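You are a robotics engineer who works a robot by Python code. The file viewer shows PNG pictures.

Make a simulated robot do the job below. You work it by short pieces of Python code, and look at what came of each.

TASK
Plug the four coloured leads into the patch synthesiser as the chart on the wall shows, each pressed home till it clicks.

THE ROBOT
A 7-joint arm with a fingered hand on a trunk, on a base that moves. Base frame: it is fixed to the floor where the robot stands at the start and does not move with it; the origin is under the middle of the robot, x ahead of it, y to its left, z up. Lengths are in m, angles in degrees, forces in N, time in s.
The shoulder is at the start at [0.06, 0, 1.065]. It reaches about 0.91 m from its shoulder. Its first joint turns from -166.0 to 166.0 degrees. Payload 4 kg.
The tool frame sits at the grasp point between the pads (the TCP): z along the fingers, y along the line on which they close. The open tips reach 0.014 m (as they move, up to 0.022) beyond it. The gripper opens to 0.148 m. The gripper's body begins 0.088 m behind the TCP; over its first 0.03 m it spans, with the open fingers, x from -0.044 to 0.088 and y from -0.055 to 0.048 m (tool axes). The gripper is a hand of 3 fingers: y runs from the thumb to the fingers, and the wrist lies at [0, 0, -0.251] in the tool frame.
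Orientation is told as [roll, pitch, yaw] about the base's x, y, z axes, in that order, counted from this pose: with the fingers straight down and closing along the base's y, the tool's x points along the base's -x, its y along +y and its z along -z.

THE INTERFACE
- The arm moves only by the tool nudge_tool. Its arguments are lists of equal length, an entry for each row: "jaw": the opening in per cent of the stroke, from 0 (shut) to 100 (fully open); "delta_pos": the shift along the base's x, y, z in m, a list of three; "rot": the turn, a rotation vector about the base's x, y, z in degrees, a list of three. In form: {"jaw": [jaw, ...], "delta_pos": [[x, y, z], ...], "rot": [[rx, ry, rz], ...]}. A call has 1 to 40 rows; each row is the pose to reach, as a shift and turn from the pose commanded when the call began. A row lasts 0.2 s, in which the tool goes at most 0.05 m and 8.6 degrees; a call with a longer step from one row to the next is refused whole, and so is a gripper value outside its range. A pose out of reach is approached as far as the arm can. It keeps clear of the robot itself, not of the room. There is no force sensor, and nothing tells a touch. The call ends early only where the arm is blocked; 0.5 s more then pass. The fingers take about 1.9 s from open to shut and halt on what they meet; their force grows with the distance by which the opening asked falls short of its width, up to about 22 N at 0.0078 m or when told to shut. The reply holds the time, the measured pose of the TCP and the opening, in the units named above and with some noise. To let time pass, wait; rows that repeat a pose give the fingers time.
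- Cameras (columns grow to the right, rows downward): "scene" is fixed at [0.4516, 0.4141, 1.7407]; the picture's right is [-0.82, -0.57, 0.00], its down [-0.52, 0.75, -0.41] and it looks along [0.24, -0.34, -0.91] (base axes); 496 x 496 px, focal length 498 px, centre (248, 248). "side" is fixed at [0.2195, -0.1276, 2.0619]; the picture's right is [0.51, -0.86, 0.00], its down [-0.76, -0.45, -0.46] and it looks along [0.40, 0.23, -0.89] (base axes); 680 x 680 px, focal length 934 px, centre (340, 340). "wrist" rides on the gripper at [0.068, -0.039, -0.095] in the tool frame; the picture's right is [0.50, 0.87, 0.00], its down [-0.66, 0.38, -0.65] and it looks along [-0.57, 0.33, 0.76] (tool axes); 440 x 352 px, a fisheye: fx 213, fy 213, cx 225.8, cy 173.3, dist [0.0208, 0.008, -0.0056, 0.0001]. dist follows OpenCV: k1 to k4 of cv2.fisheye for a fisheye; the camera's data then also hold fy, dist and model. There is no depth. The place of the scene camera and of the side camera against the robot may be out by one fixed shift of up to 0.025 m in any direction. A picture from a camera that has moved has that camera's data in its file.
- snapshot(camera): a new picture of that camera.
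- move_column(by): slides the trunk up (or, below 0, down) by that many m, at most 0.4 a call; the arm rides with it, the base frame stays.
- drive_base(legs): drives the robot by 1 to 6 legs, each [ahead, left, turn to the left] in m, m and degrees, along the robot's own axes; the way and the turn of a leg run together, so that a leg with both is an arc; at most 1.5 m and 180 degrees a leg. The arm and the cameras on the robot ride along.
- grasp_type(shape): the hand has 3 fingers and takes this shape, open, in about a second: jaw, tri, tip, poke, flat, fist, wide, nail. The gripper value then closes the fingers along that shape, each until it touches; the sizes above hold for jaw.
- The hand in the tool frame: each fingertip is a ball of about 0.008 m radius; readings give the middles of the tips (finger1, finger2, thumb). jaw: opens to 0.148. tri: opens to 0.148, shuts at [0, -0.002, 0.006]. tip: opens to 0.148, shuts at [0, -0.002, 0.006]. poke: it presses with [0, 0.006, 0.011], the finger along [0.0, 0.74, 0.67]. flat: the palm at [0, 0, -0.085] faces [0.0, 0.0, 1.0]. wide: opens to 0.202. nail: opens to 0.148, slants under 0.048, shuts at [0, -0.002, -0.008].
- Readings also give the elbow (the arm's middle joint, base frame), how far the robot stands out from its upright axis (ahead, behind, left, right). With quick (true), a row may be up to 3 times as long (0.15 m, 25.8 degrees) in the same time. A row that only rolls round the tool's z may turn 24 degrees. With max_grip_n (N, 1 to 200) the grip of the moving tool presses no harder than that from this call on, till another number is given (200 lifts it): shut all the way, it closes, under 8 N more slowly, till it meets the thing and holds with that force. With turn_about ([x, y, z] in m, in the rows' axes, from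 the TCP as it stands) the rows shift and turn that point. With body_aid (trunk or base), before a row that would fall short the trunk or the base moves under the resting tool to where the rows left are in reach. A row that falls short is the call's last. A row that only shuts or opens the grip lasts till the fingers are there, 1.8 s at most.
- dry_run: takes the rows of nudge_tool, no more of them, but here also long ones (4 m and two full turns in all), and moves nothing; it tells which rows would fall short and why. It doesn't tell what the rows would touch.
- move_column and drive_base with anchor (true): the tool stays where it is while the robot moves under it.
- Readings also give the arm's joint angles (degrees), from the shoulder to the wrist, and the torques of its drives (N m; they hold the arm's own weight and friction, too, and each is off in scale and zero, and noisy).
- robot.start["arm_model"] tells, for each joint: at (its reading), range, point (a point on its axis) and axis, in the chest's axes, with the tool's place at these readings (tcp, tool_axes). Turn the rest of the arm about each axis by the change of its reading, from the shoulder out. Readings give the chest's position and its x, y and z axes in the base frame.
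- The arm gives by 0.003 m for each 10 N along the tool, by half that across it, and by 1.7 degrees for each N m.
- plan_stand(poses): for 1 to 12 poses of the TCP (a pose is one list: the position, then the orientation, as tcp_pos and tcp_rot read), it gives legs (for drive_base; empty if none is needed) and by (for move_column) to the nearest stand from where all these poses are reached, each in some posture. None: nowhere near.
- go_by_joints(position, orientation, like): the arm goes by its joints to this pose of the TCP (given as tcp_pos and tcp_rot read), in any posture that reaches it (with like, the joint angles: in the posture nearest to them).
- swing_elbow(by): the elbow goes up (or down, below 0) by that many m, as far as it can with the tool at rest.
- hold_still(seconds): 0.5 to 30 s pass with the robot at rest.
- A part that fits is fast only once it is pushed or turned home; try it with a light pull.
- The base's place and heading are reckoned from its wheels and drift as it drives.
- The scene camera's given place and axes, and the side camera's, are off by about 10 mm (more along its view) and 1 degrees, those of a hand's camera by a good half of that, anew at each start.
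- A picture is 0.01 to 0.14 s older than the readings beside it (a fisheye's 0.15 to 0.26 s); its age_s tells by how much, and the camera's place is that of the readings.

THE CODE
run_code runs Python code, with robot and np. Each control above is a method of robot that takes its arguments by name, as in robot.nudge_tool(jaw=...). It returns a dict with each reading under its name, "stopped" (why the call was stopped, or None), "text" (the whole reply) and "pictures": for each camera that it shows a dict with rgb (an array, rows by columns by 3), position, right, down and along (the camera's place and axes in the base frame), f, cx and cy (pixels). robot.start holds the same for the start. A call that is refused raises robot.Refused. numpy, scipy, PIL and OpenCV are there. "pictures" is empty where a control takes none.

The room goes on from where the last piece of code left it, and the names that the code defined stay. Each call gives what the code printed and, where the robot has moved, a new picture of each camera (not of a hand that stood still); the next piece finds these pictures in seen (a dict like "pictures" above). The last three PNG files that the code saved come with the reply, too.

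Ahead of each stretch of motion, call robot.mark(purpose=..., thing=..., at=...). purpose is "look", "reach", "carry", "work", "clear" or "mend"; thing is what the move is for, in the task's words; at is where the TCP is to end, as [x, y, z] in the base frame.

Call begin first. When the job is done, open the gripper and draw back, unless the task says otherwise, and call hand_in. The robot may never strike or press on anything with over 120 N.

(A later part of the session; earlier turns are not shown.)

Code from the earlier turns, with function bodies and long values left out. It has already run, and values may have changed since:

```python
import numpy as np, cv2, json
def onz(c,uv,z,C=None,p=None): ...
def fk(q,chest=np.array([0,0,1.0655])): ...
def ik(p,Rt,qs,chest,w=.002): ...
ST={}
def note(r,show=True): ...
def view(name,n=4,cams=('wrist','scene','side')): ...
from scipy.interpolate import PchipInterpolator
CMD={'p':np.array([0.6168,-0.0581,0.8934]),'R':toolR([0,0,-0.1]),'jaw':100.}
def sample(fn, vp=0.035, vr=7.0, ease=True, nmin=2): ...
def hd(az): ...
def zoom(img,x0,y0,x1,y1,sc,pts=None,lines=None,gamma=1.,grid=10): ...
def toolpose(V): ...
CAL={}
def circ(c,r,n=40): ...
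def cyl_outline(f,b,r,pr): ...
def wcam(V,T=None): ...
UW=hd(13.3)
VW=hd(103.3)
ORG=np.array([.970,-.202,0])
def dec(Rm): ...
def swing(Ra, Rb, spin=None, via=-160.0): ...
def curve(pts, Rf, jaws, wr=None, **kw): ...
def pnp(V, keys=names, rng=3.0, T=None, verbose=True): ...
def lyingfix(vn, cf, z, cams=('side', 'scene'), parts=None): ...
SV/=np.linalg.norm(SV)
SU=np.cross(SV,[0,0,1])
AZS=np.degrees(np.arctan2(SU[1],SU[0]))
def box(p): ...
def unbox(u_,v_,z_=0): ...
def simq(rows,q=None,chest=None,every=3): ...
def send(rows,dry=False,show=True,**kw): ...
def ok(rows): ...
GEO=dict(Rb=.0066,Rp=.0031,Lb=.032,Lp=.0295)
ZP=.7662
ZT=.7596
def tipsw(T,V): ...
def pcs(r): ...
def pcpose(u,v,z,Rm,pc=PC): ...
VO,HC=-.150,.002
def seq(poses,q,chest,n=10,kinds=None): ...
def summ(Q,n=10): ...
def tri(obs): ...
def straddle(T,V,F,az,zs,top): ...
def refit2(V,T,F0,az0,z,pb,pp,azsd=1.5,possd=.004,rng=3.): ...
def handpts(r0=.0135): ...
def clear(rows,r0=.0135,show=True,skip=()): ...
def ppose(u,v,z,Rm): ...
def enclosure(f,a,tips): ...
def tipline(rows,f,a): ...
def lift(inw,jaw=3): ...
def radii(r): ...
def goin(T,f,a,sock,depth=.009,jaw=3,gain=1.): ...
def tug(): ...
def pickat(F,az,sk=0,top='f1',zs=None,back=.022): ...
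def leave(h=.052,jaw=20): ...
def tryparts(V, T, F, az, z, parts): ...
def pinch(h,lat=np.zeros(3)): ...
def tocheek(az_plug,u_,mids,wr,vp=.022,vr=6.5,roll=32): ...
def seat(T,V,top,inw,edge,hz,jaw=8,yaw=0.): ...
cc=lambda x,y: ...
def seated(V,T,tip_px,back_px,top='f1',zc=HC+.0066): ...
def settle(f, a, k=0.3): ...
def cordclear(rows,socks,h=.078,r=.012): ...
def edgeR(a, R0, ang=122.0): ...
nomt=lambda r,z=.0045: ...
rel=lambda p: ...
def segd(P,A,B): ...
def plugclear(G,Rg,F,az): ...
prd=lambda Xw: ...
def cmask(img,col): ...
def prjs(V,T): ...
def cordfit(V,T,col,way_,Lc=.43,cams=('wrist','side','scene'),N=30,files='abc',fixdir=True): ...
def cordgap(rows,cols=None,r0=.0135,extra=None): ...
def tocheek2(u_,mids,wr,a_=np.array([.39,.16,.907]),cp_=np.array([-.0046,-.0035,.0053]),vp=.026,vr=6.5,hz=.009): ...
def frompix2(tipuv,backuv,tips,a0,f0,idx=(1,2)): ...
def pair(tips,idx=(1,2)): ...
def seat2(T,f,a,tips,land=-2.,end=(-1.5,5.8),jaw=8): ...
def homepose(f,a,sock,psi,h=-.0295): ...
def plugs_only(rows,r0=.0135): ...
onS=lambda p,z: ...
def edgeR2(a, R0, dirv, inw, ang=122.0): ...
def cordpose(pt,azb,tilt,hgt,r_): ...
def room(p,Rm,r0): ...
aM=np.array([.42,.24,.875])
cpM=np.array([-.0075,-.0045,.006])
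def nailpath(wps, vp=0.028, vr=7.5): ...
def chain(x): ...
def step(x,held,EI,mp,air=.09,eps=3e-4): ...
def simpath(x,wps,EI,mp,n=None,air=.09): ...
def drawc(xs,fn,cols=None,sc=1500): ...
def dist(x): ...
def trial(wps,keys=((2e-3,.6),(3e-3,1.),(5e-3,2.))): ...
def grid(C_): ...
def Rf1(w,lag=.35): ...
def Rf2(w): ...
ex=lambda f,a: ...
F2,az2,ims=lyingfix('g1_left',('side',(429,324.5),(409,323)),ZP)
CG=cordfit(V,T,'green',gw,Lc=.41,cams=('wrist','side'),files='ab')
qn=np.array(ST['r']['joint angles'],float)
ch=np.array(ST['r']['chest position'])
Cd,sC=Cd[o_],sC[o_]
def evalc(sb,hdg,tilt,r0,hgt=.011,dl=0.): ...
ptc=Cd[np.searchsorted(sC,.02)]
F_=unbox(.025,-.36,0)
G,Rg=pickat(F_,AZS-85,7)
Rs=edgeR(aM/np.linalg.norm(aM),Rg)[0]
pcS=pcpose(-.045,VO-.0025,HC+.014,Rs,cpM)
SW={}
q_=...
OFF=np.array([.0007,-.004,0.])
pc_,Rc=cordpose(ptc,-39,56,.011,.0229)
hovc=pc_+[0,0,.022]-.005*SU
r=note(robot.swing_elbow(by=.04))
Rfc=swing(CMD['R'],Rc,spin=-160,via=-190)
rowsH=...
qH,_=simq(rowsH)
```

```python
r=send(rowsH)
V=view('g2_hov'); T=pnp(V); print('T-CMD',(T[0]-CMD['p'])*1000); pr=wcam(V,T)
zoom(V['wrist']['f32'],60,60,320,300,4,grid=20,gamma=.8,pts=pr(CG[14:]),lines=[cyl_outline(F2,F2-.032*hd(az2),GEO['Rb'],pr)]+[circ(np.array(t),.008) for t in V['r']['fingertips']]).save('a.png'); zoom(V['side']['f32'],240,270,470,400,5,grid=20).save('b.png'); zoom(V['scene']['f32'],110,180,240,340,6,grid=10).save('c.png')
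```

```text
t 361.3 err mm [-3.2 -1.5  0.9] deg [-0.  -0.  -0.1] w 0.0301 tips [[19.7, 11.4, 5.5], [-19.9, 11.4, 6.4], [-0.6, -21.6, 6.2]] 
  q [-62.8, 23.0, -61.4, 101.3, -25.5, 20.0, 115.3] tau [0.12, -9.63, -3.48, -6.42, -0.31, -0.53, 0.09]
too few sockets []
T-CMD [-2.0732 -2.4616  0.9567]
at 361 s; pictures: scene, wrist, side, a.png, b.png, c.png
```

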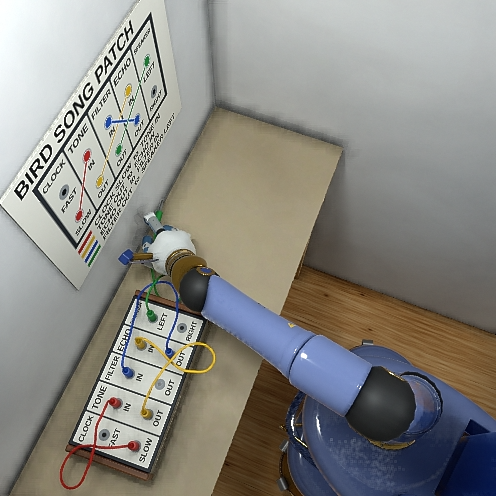

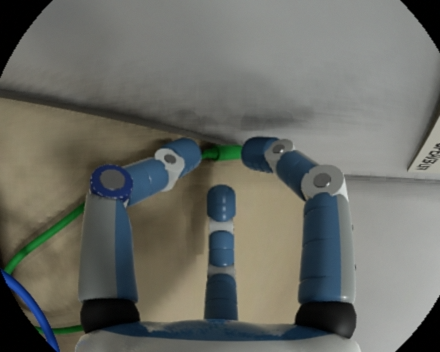

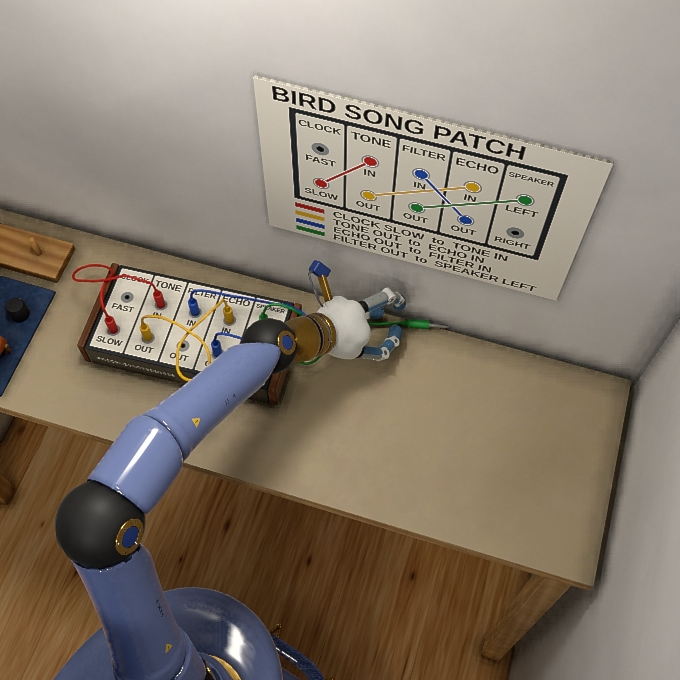

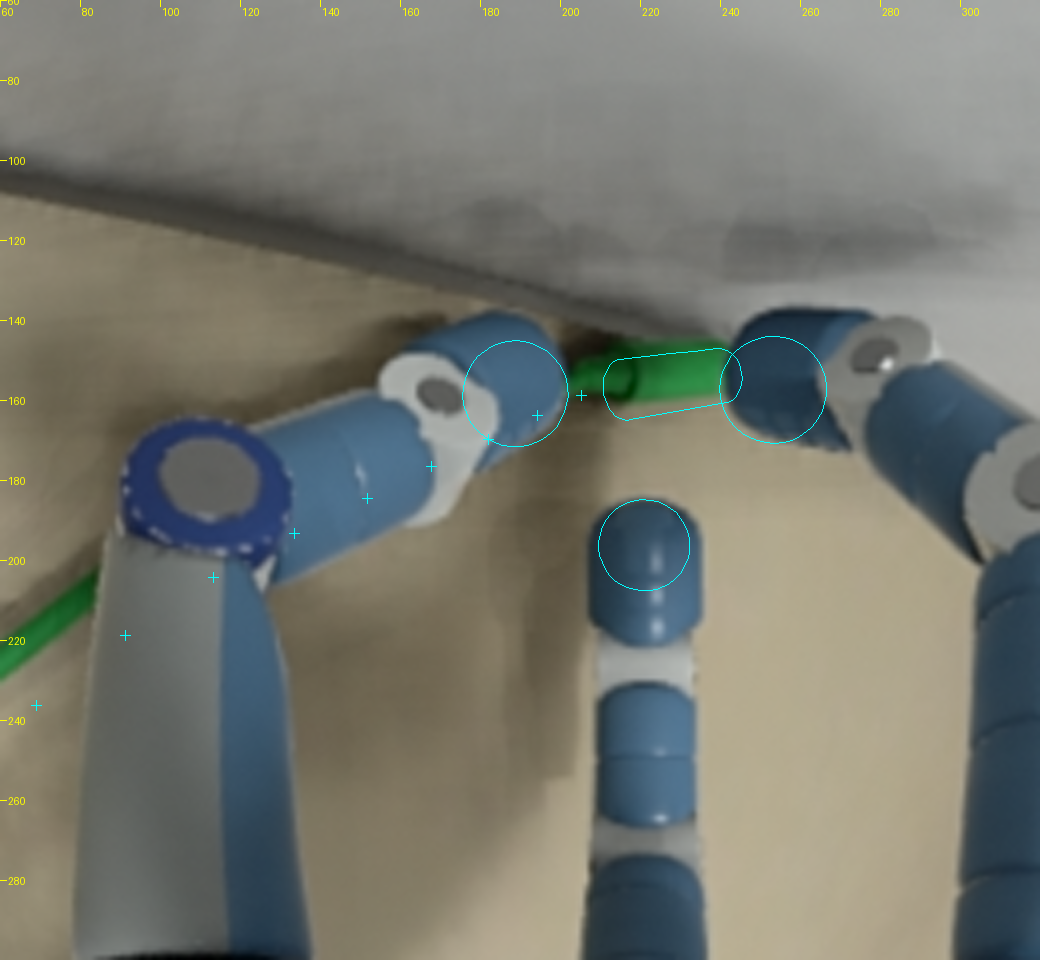

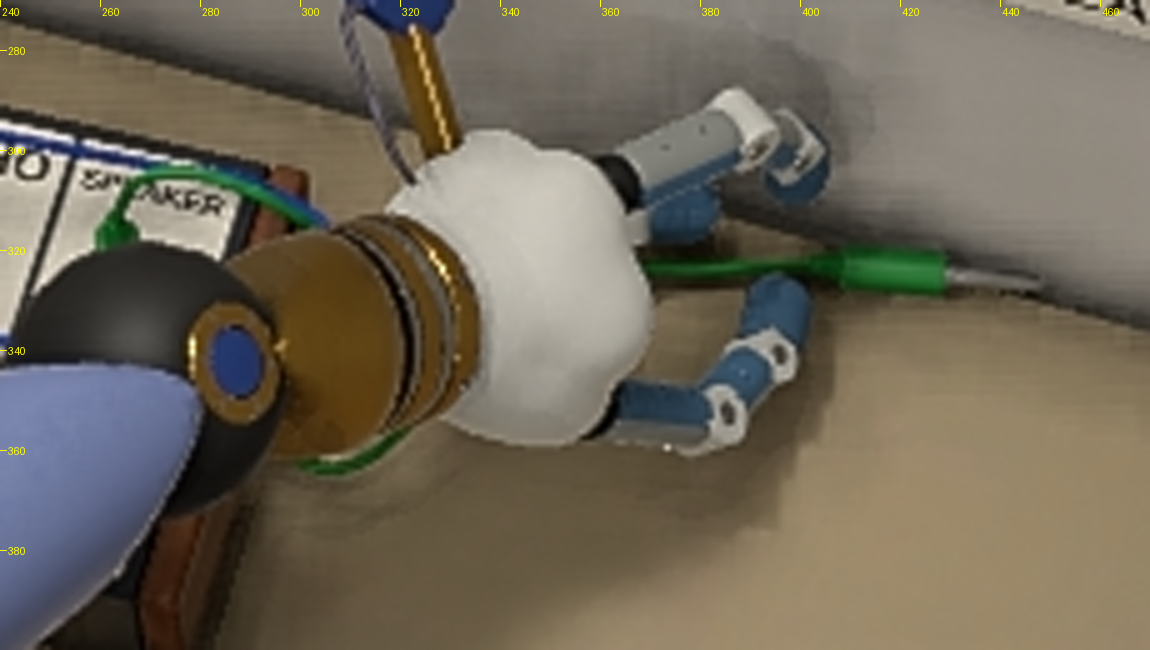

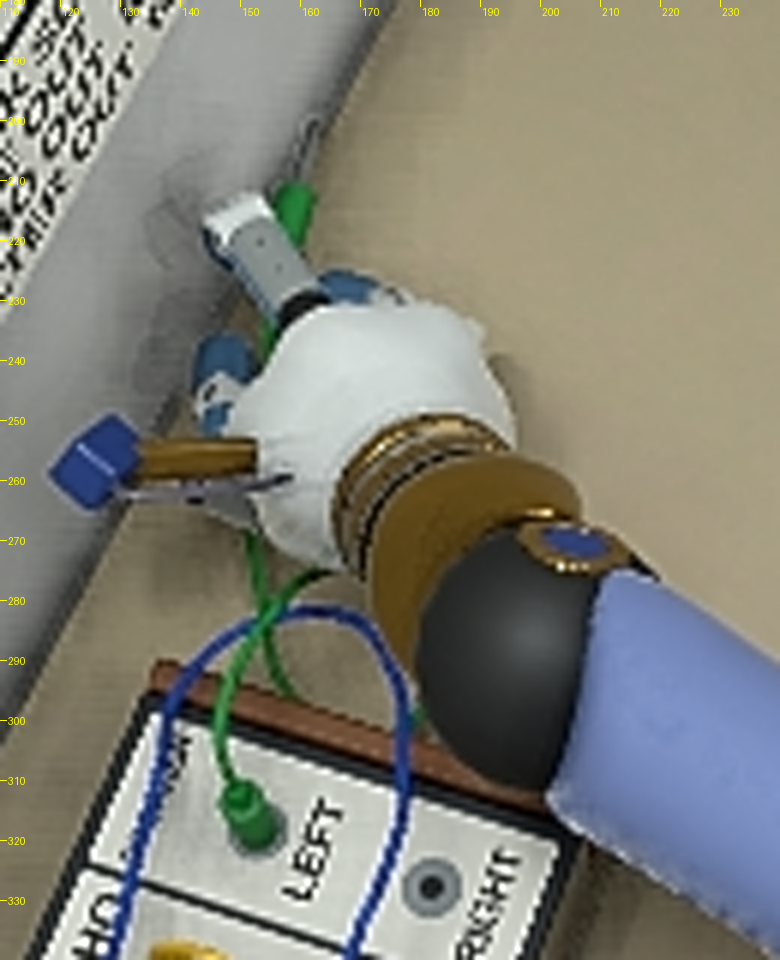

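```python
Tr=toolpose(V)[1]
Bk=F2-.032*hd(az2)
# the hand's place from the plug as the hand camera sees it
T0=(CMD['p']+OFF,Tr)
Fn,azn,im=refit2(V,T0,F2,az2,ZP,[('side','Rb',1,-.028,-.008,6),('side','Rb',-1,-.028,-.008,6),('back',[-110,-125,110,125])],None,rng=4.); im.save('a.png')
dB=(Fn-.032*hd(azn))-Bk; print('plug seen off by (box mm)',(dB@SU*1000).round(1),(dB@SV*1000).round(1))
T=(T0[0]-np.r_[dB[:2],0],Tr); pr=wcam(V,T)
wl=np.array([ORG+.0095*UW+t*VW for t in np.linspace(.15,.5,20)]); wl[:,2]=ZT
zoom(V['wrist']['f32'],0,60,320,320,4,grid=20,gamma=.8,pts=pr(CG[14:]),lines=[cyl_outline(F2,F2-.032*hd(az2),GEO['Rb'],pr),pr(wl)]).save('b.png')
tw=tipsw(T,V); print([(box(t)*1000).round(1).tolist() for t in tw],[round(-(t-ORG)@UW+.0095,4) for t in tw])
print([(box(onz('side',p,ZT+z,CAL['C']))*1000).round(1).tolist() for p,z in[((370,323.8),.012),((385,323.8),.009),((398,323.3),.007),((370,323.8),.004)]])
```

```text
refit 0.0014 0.004 dz 0.0002 daz -2.1 cost 5.4
plug seen off by (box mm) 5.3 -0.4
[[108.3, -291.6, 7.1], [81.4, -295.3, -21.7], [105.5, -265.6, -21.5]] [np.float64(0.0249), np.float64(0.0515), np.float64(0.0292)]
[[96.8, -255.1, -42.5], [104.0, -277.4, -45.5], [110.9, -296.6, -47.5], [101.0, -254.4, -50.5]]
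at 361 s; pictures: a.png, b.png
```

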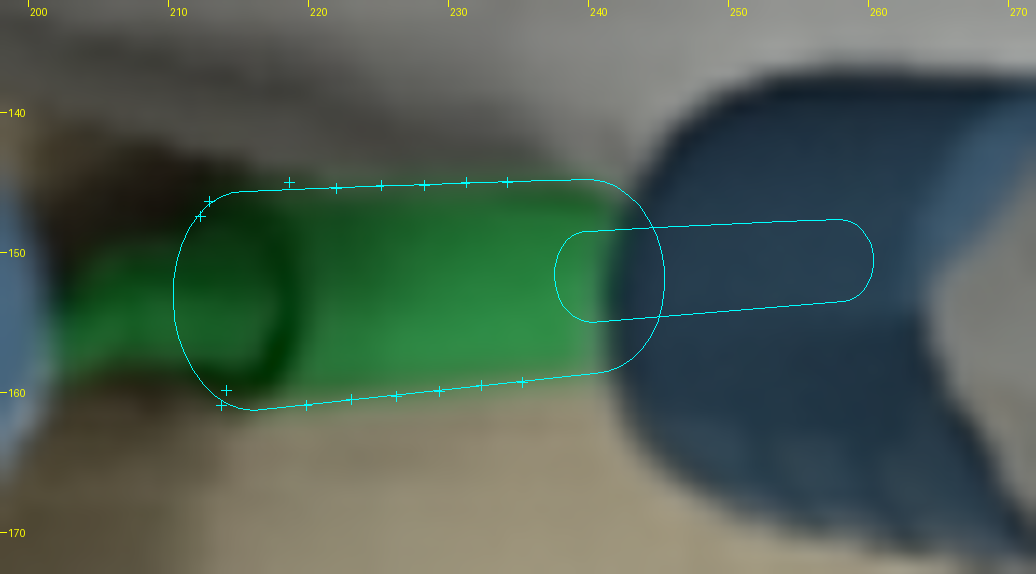

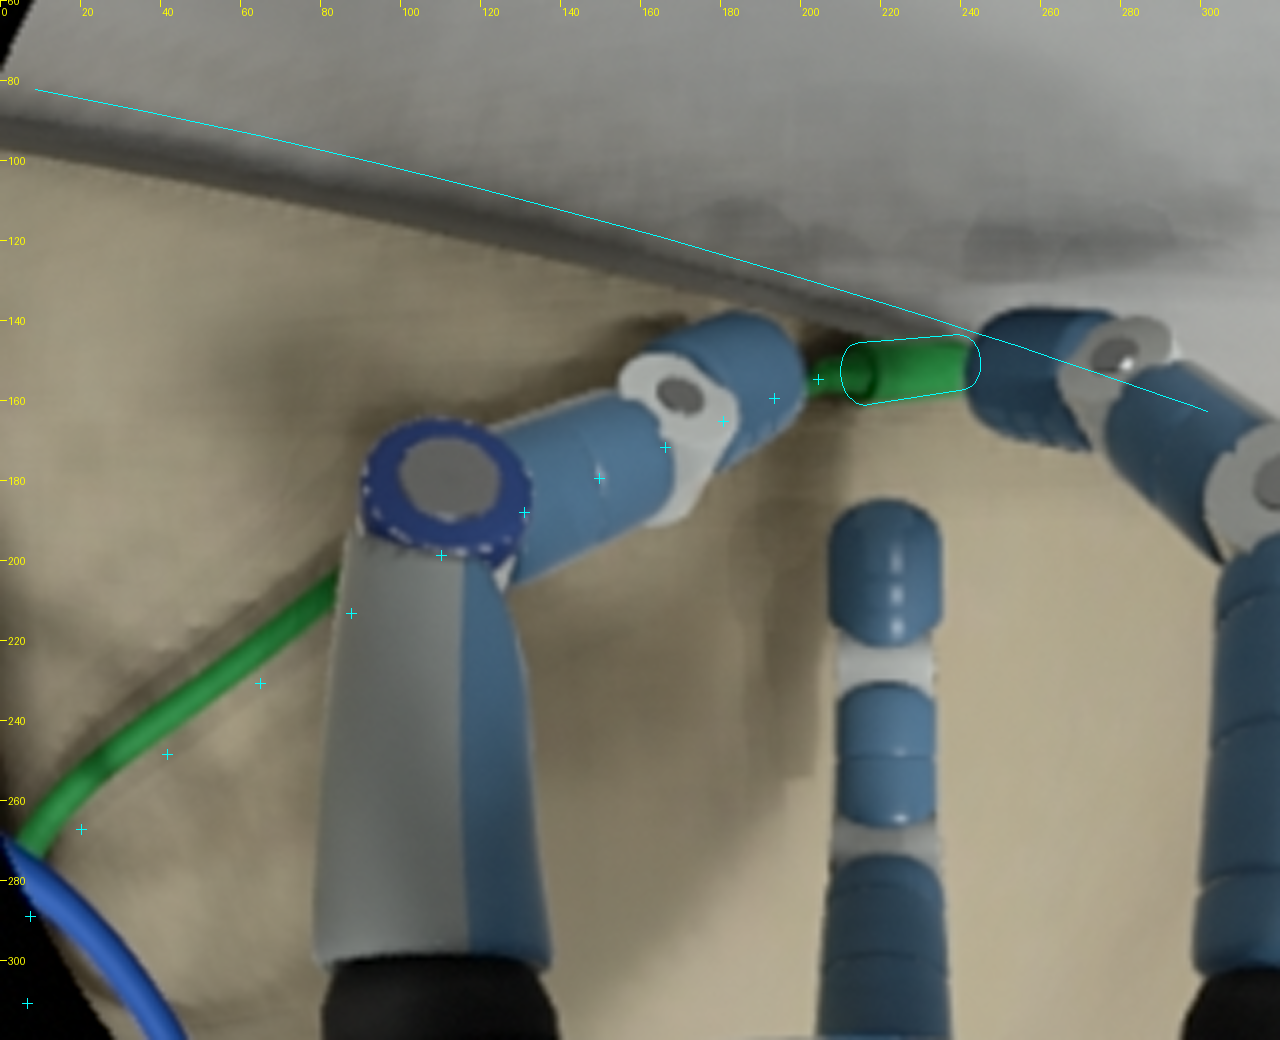

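```python
e_=T[0]-CMD['p']-OFF; print(e_)
def cp2(u_,v_,h_,jaw,hdg=-39,tilt=56):
    p,Rm=cordpose(unbox(u_,v_,0),hdg,tilt,h_,.0082+.000735*jaw); return (p-e_,Rm,jaw)
rows=[cp2(.101,-.280,.028,20),cp2(.105,-.279,.020,20),cp2(.1055,-.279,.013,20),cp2(.1055,-.280,.0095,19),cp2(.1065,-.283,.009,14),cp2(.108,-.287,.009,9),cp2(.1085,-.289,.009,4),cp2(.1085,-.289,.009,0),cp2(.1085,-.289,.009,0)]
print([room(p+OFF+e_,Rm,.0082+.000735*j) for p,Rm,j in rows]); print([round(p[2],4) for p,_,_ in rows])
r=send(rows,max_grip_n=8); print(radii(r))
V=view('g2_cord'); zoom(V['wrist']['f32'],130,100,320,260,5,gamma=.8).save('a.png'); zoom(V['side']['f32'],240,270,470,400,5,grid=20).save('b.png')
```

```text
[-0.0052 -0.0012  0.    ]
['wall f11 8 synth body 38', 'wall f11 4 synth body 33', 'wall f11 4 synth body 30', 'wall f11 4 synth body 29', 'wall f11 5 synth body 30', 'wall f11 5 synth body 32', 'wall f11 7 synth body 33', 'wall cam 8 synth body 32', 'wall cam 8 synth body 32']
[np.float64(0.8004), np.float64(0.7924), np.float64(0.7854), np.float64(0.7816), np.float64(0.7796), np.float64(0.7781), np.float64(0.7766), np.float64(0.7754), np.float64(0.7754)]
t 363.5 err mm [-1.9 -1.8  0.8] deg [-0. -0.  0.] w 0.015 tips [[6.3, 2.2, 1.9], [-7.2, 3.6, 1.1], [0.0, -11.3, 3.2]] 
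  q [-58.5, 27.2, -58.7, 101.7, -23.2, 15.5, 115.5] tau [0.25, -11.15, -3.3, -6.54, -0.18, -0.5, 0.05]
[0.0067 0.008  0.0113]
at 364 s; pictures: scene, wrist, side, a.png, b.png
```

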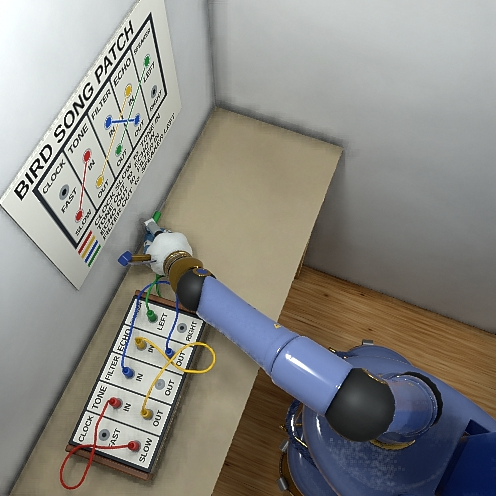

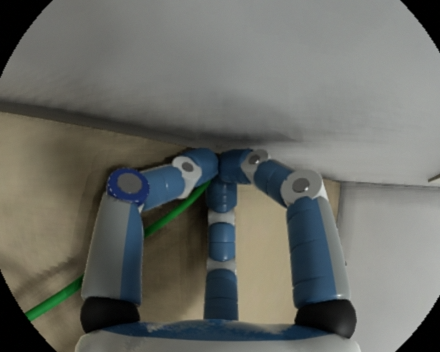

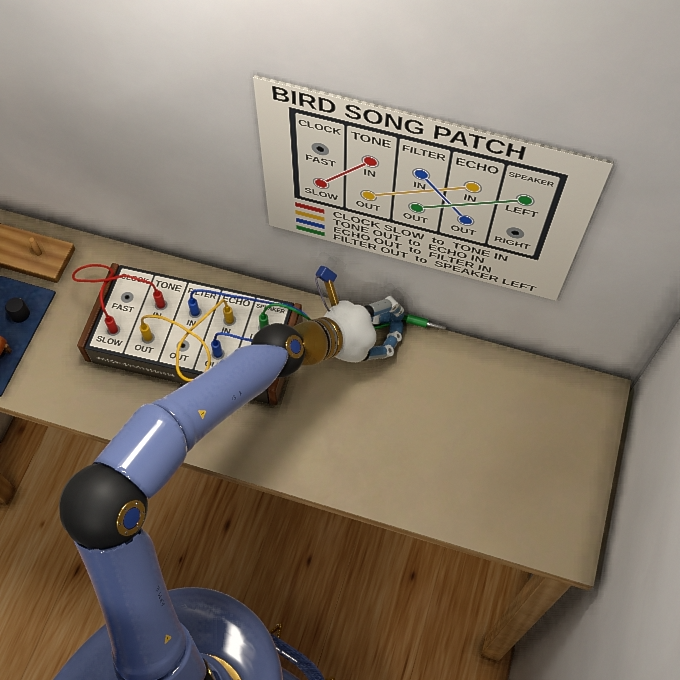

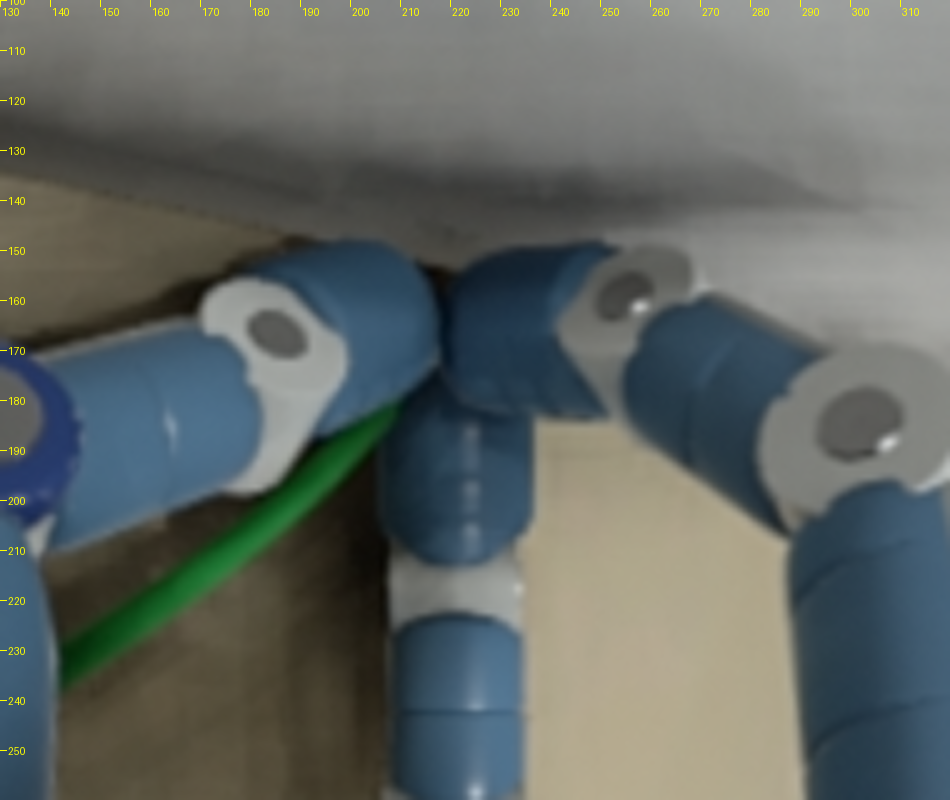

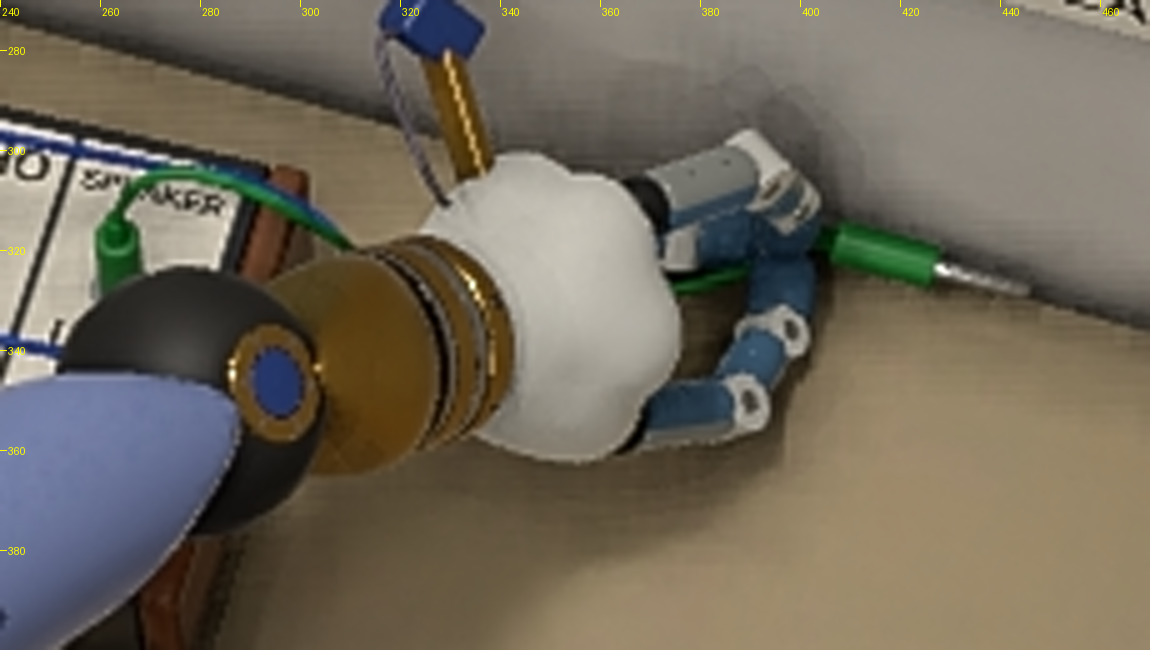

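```python
def dragrows(wps,jaw=0,vp=.018,vr=5.):
    W=np.array(wps,float); d=np.r_[0,np.cumsum(np.maximum(np.linalg.norm(np.diff(W[:,:3],axis=0),axis=1)/vp,np.abs(np.diff(W[:,3]))/vr))]; d/=d[-1]; fp=PchipInterpolator(d,W)
    def at(x):
        u_,v_,h_,hg=fp(min(x,1)); return cp2(u_,v_,h_,jaw,hg)
    return sample(at,vp=vp,vr=vr)
rowsD=dragrows([(.1085,-.289,.009,-39),(.085,-.300,.0105,-41),(.04,-.314,.0105,-49),(.002,-.318,.0095,-56)])
print(len(rowsD),[room(p+OFF+e_,Rm,.009) for p,Rm,j in rowsD]); cordgap(rowsD,r0=.009); simq(rowsD,every=2); print(ok(rowsD))
```

```text
9 ['wall cam 13 synth body 34', 'wall cam 21 synth body 38', 'wall cam 32 synth body 42', 'wall cam 42 synth wrist 45', 'wall cam 51 synth wrist 44', 'wall cam 61 synth wrist 43', 'wall cam 72 synth wrist 41', 'wall cam 80 synth wrist 39', 'wall cam 83 synth wrist 39']
1:g/body -10 | 2:g/body -10 | 3:g/body 0 | 4:g/body 2 | 5:g/body 8 | 6:g/body 16 | 7:g/cam 20 | 8:g/cam 20 | 9:g/cam 20
1 [-59.  27. -59. 102. -23.  15. 116.] 0.0
3 [-64.  26. -65. 106. -25.  15. 118.] 0.0
5 [-71.  27. -73. 110. -25.  17. 123.] 0.0
7 [-78.  29. -81. 113. -25.  20. 127.] 0.0
9 [-81.  30. -84. 114. -25.  22. 129.] 0.0
every row is in reach
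True
at 364 s; pictures: scene, wrist, side
```

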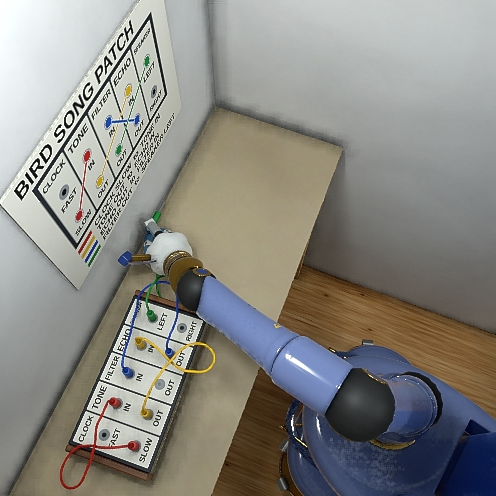

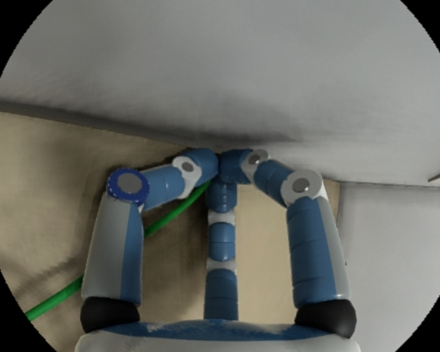

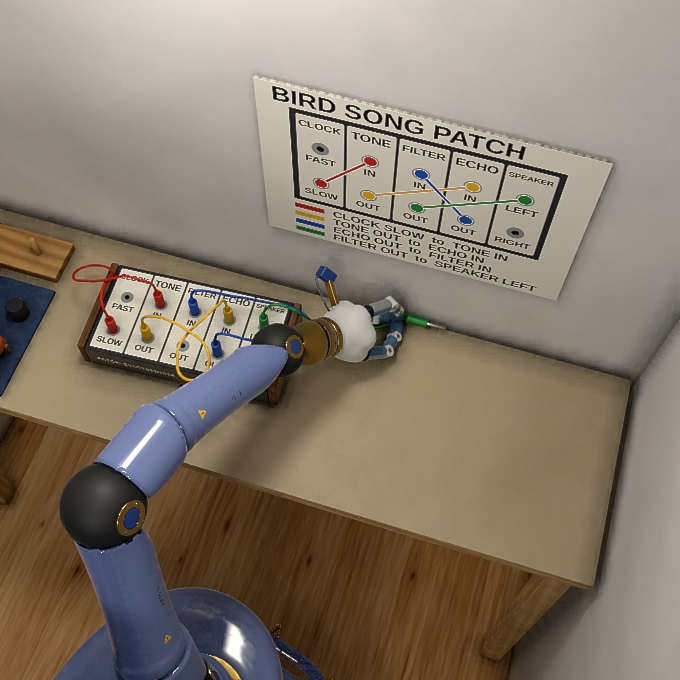

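```python
robot.mark(purpose='carry',thing='green lead',at=[float(v) for v in rowsD[-1][0]])
r=send(rowsD); print(radii(r))
V=view('g2_drag'); zoom(V['wrist']['f32'],0,60,320,330,3,gamma=.8,grid=20).save('a.png'); zoom(V['side']['f32'],240,280,470,450,5,grid=20).save('b.png'); zoom(V['scene']['f32'],120,180,280,340,6,grid=10).save('c.png')
```

```text
t 366.0 err mm [-2.4 -1.3  0.5] deg [ 0.1  0.1 -0. ] w 0.0115 tips [[6.4, 3.2, 2.8], [-5.7, 3.9, 2.5], [-0.2, -10.1, 4.3]] 
  q [-82.2, 29.1, -84.5, 114.6, -26.3, 22.8, 129.8] tau [0.64, -7.03, -3.96, -5.98, -0.22, -0.27, 0.11]
[0.0072 0.0069 0.0101]
at 366 s; pictures: scene, wrist, side, a.png, b.png, c.png
```

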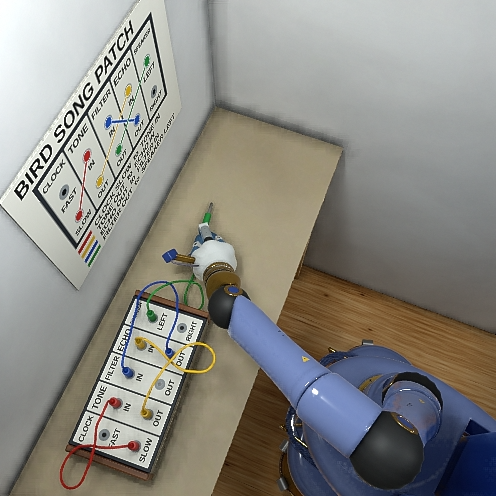

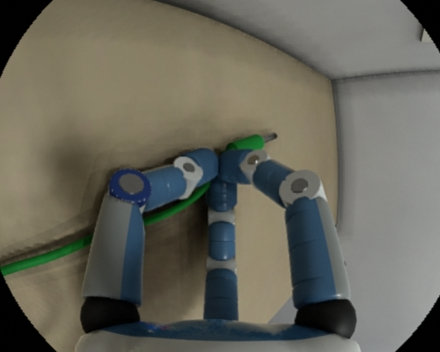

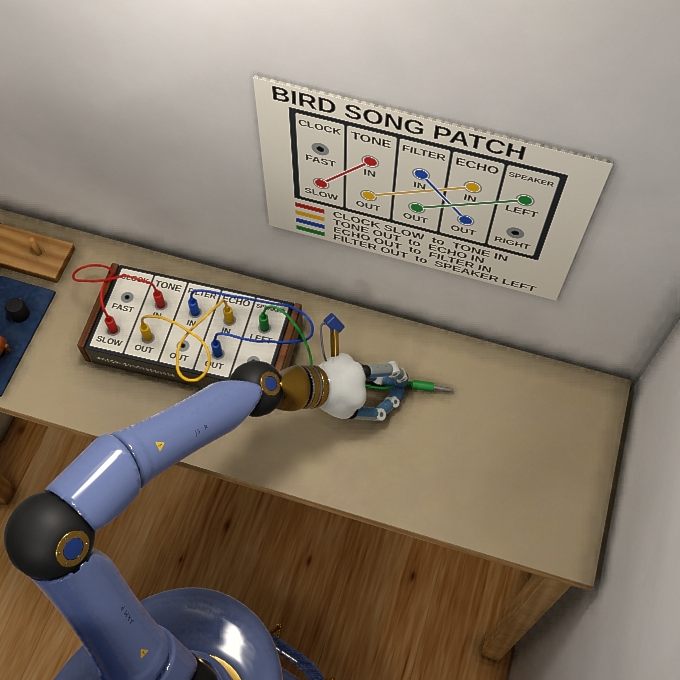

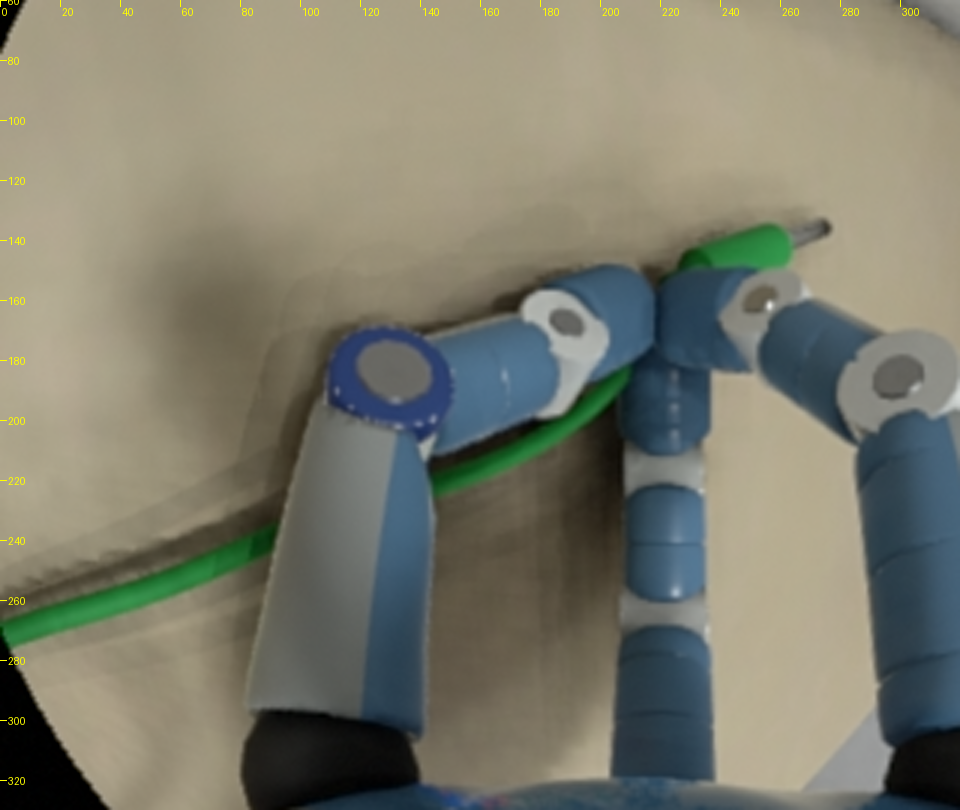

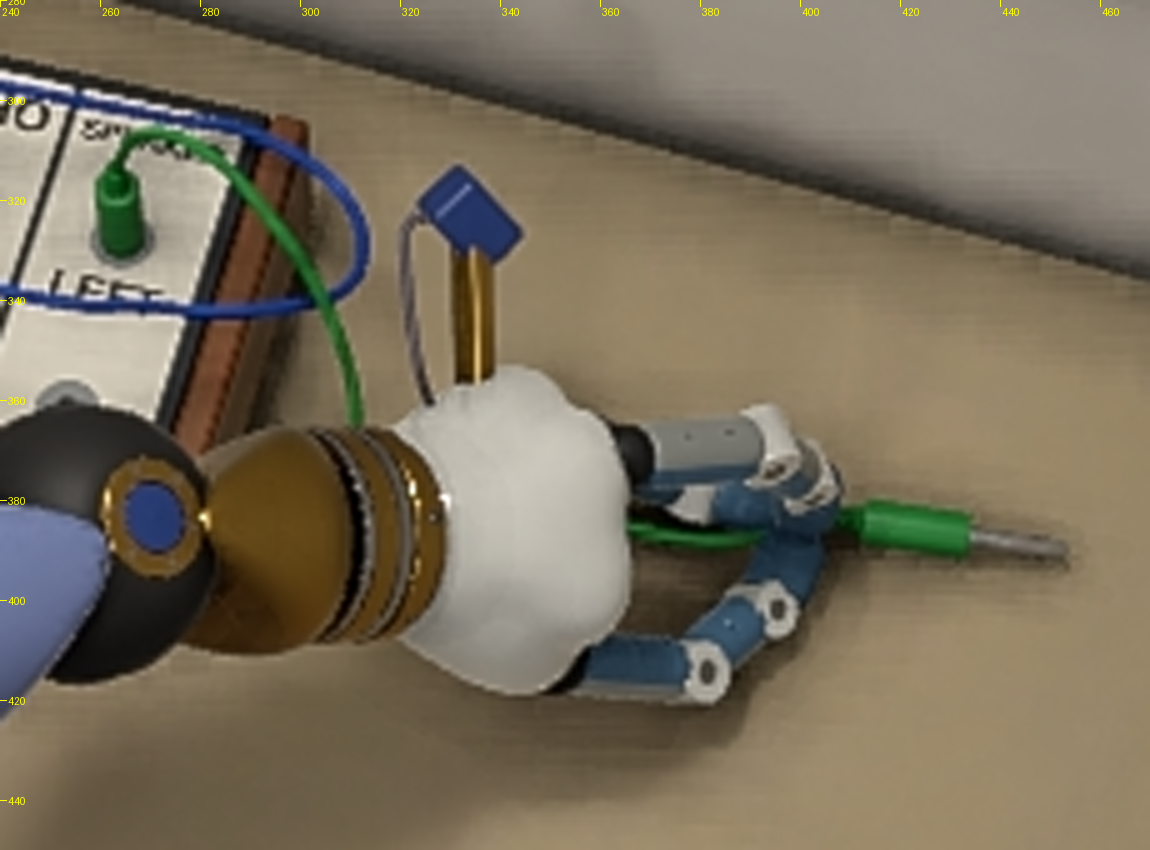

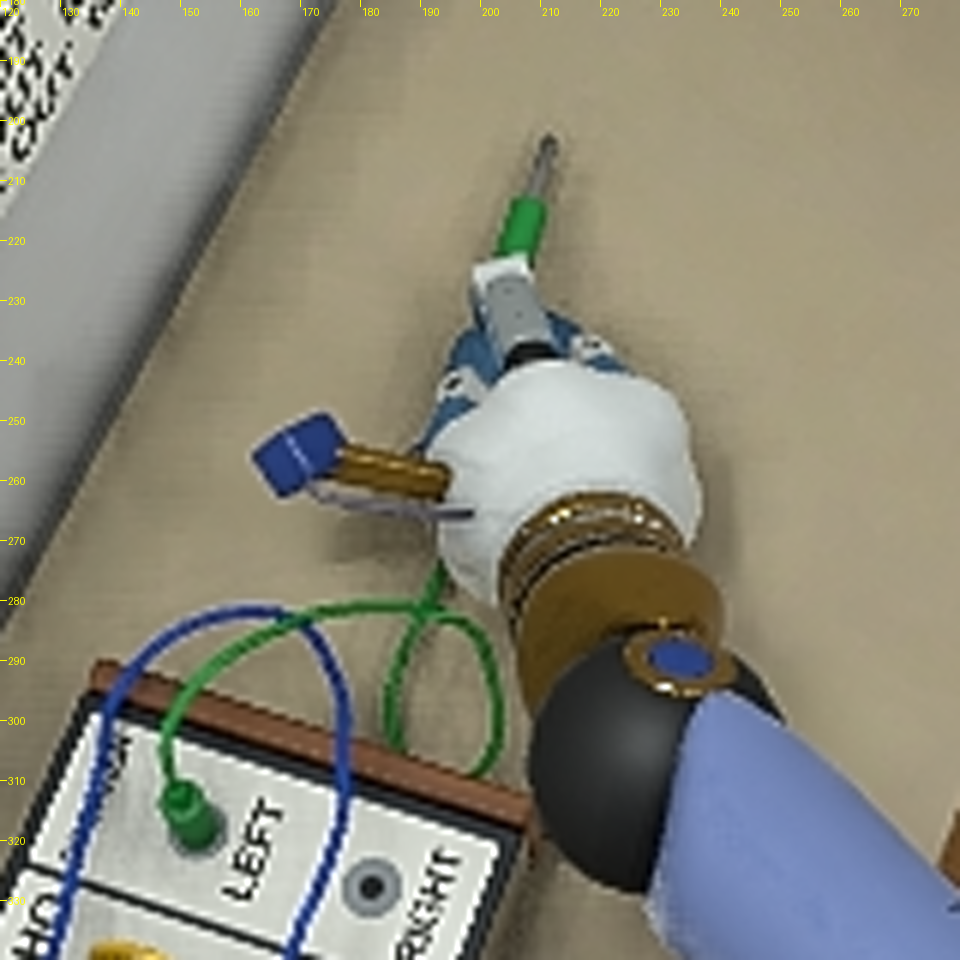

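```python
rows=[cp2(.002,-.318,.0095,j,-56) for j in(4,10,16,20,20)]
robot.mark(purpose='reach',thing='green lead',at=[float(v) for v in cp2(.012,-.352,.0095,10,-76)[0]])
r=send(rows); print(radii(r))
V=view('g2_open'); zoom(V['wrist']['f32'],100,90,320,280,4,gamma=.8,grid=20).save('a.png'); zoom(V['side']['f32'],240,280,470,450,5,grid=20).save('b.png'); zoom(V['scene']['f32'],120,180,280,340,6,grid=10).save('c.png')
```

```text
t 367.3 err mm [-3.4 -1.5 -0. ] deg [-0.1  0.2 -0.3] w 0.0287 tips [[19.4, 10.7, 5.6], [-18.6, 10.1, 5.7], [0.1, -22.4, 6.1]] 
  q [-81.0, 28.5, -83.8, 113.4, -26.2, 23.5, 128.9] tau [-0.21, -6.76, -4.38, -5.66, -0.35, -0.42, 0.1]
[0.0222 0.0212 0.0224]
at 367 s; pictures: scene, wrist, side, a.png, b.png, c.png
```

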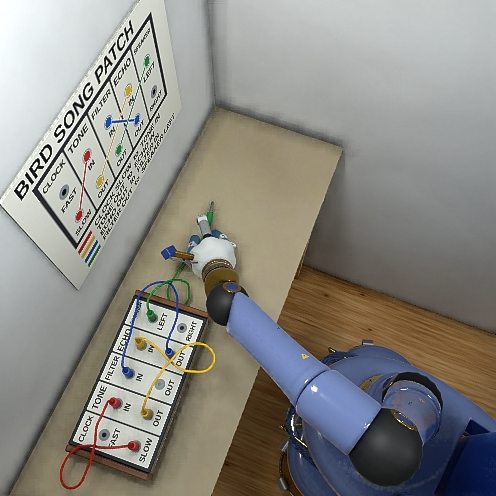

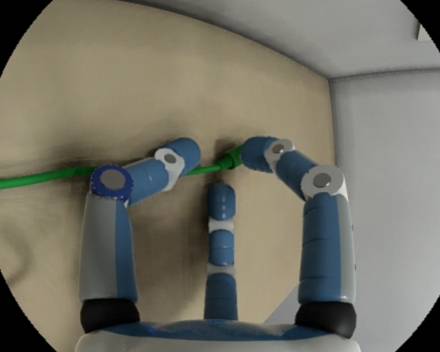

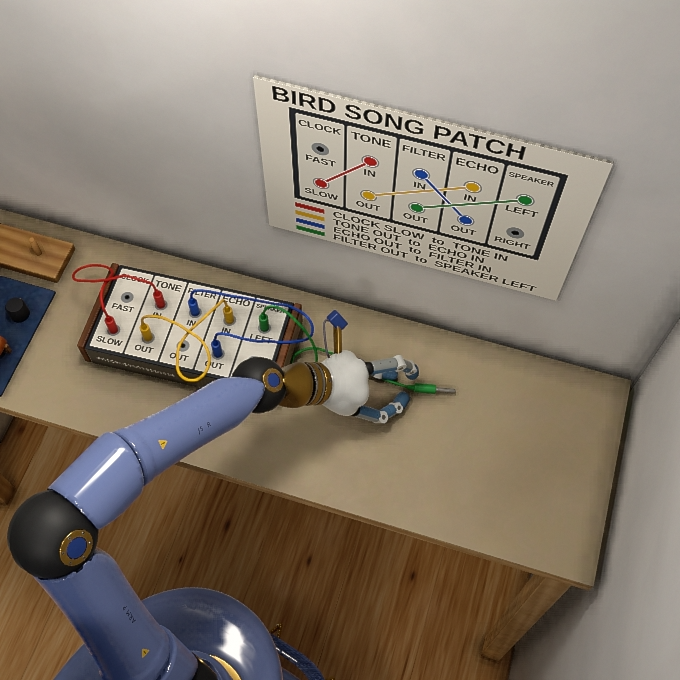

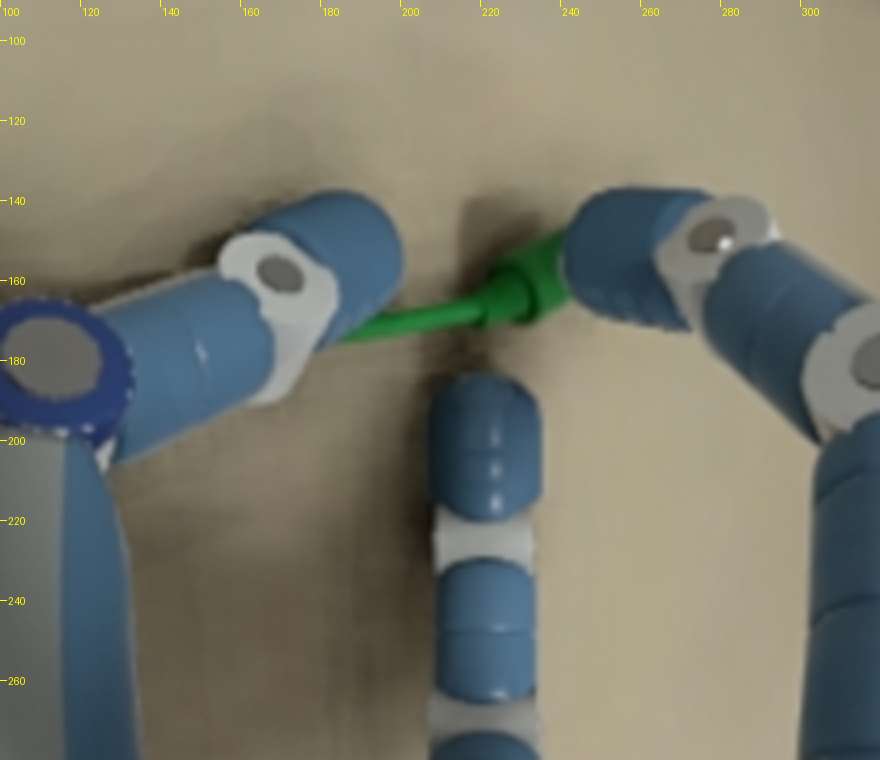

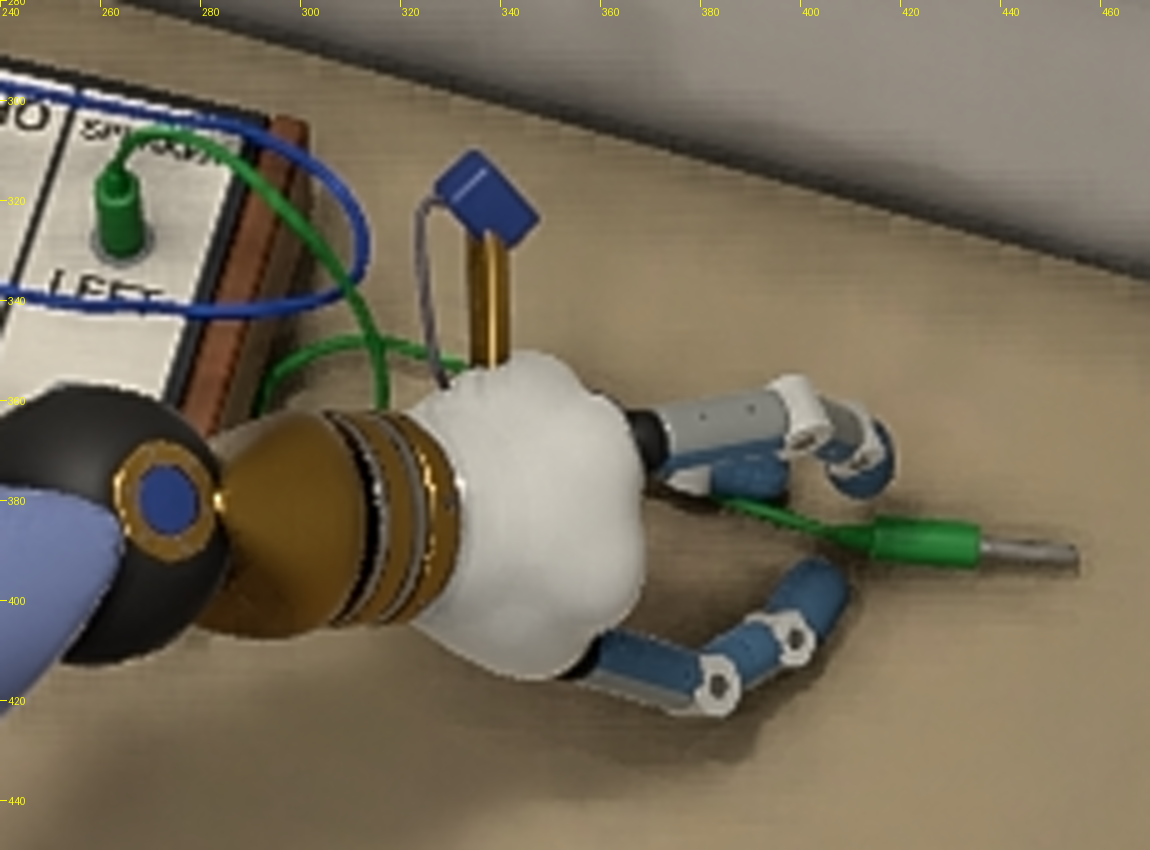

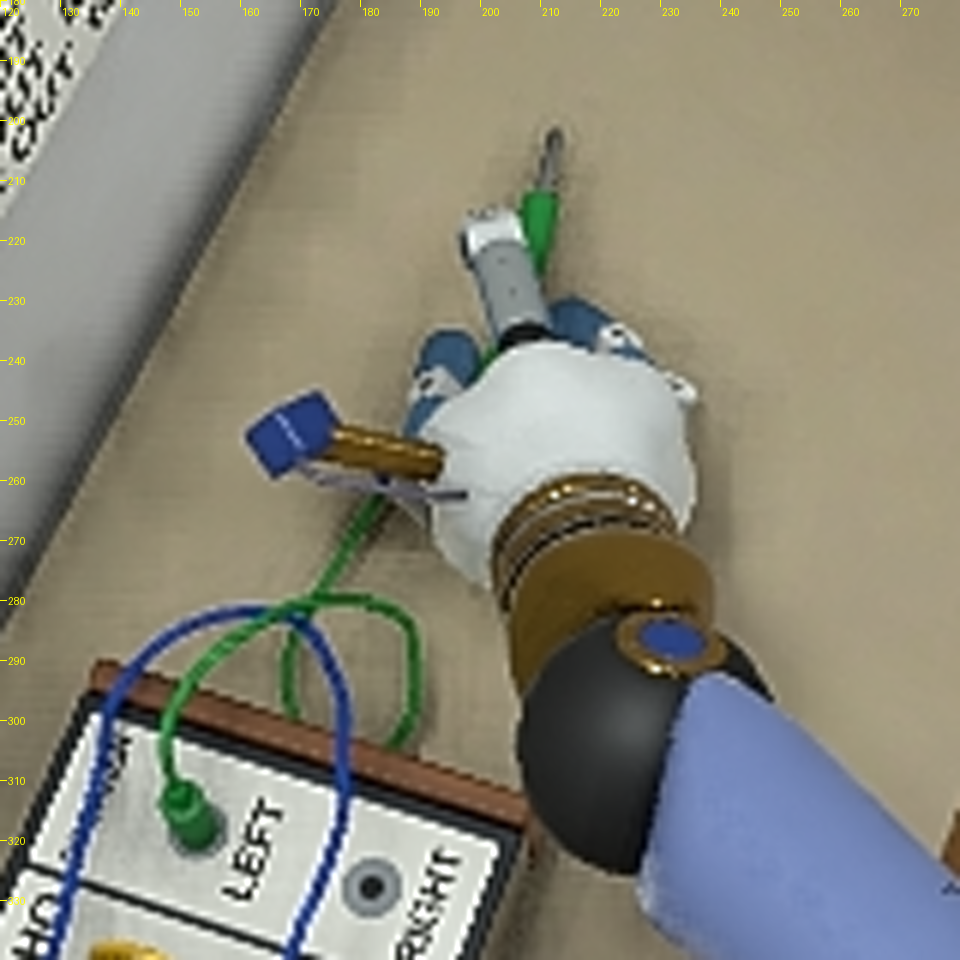

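```python
F2,az2,ims=lyingfix('g2_open',('side',(436,389.5),(415,387.5)),ZP); print(box(F2),az2-AZS); ims[0].save('b.png')
T0=(CMD['p']+OFF+e_,toolpose(V)[1])
Fn,azn,im=refit2(V,T0,F2,az2,ZP,[('side','Rb',1,-.031,-.024,3),('side','Rb',-1,-.031,-.018,4),('back',[-110,-125,110,125])],None,rng=4.,azsd=.7); im.save('a.png')
print(box(Fn)); s,l,h=straddle(T0,V,Fn,azn,ZT,'f1')
```

```text
front [0.8066 0.0396 0.7663] [-0.1035  0.2728  0.7663] az -63.0 cost 22.0
[ 0.0151 -0.3753 -0.0478] -79.74651772976603
refit 0.0059 -0.0043 dz 0.0002 daz -1.0 cost 10.4
[ 0.0119 -0.3819 -0.0477]
pinch middle: along -0.0648 left 0.0012 height 0.0099 tips [(np.float64(-0.048), np.float64(0.0087), np.float64(0.0375)), (np.float64(-0.0572), np.float64(-0.0159), np.float64(0.01)), (np.float64(-0.0725), np.float64(0.0183), np.float64(0.0097))]
at 367 s; pictures: b.png, a.png
```

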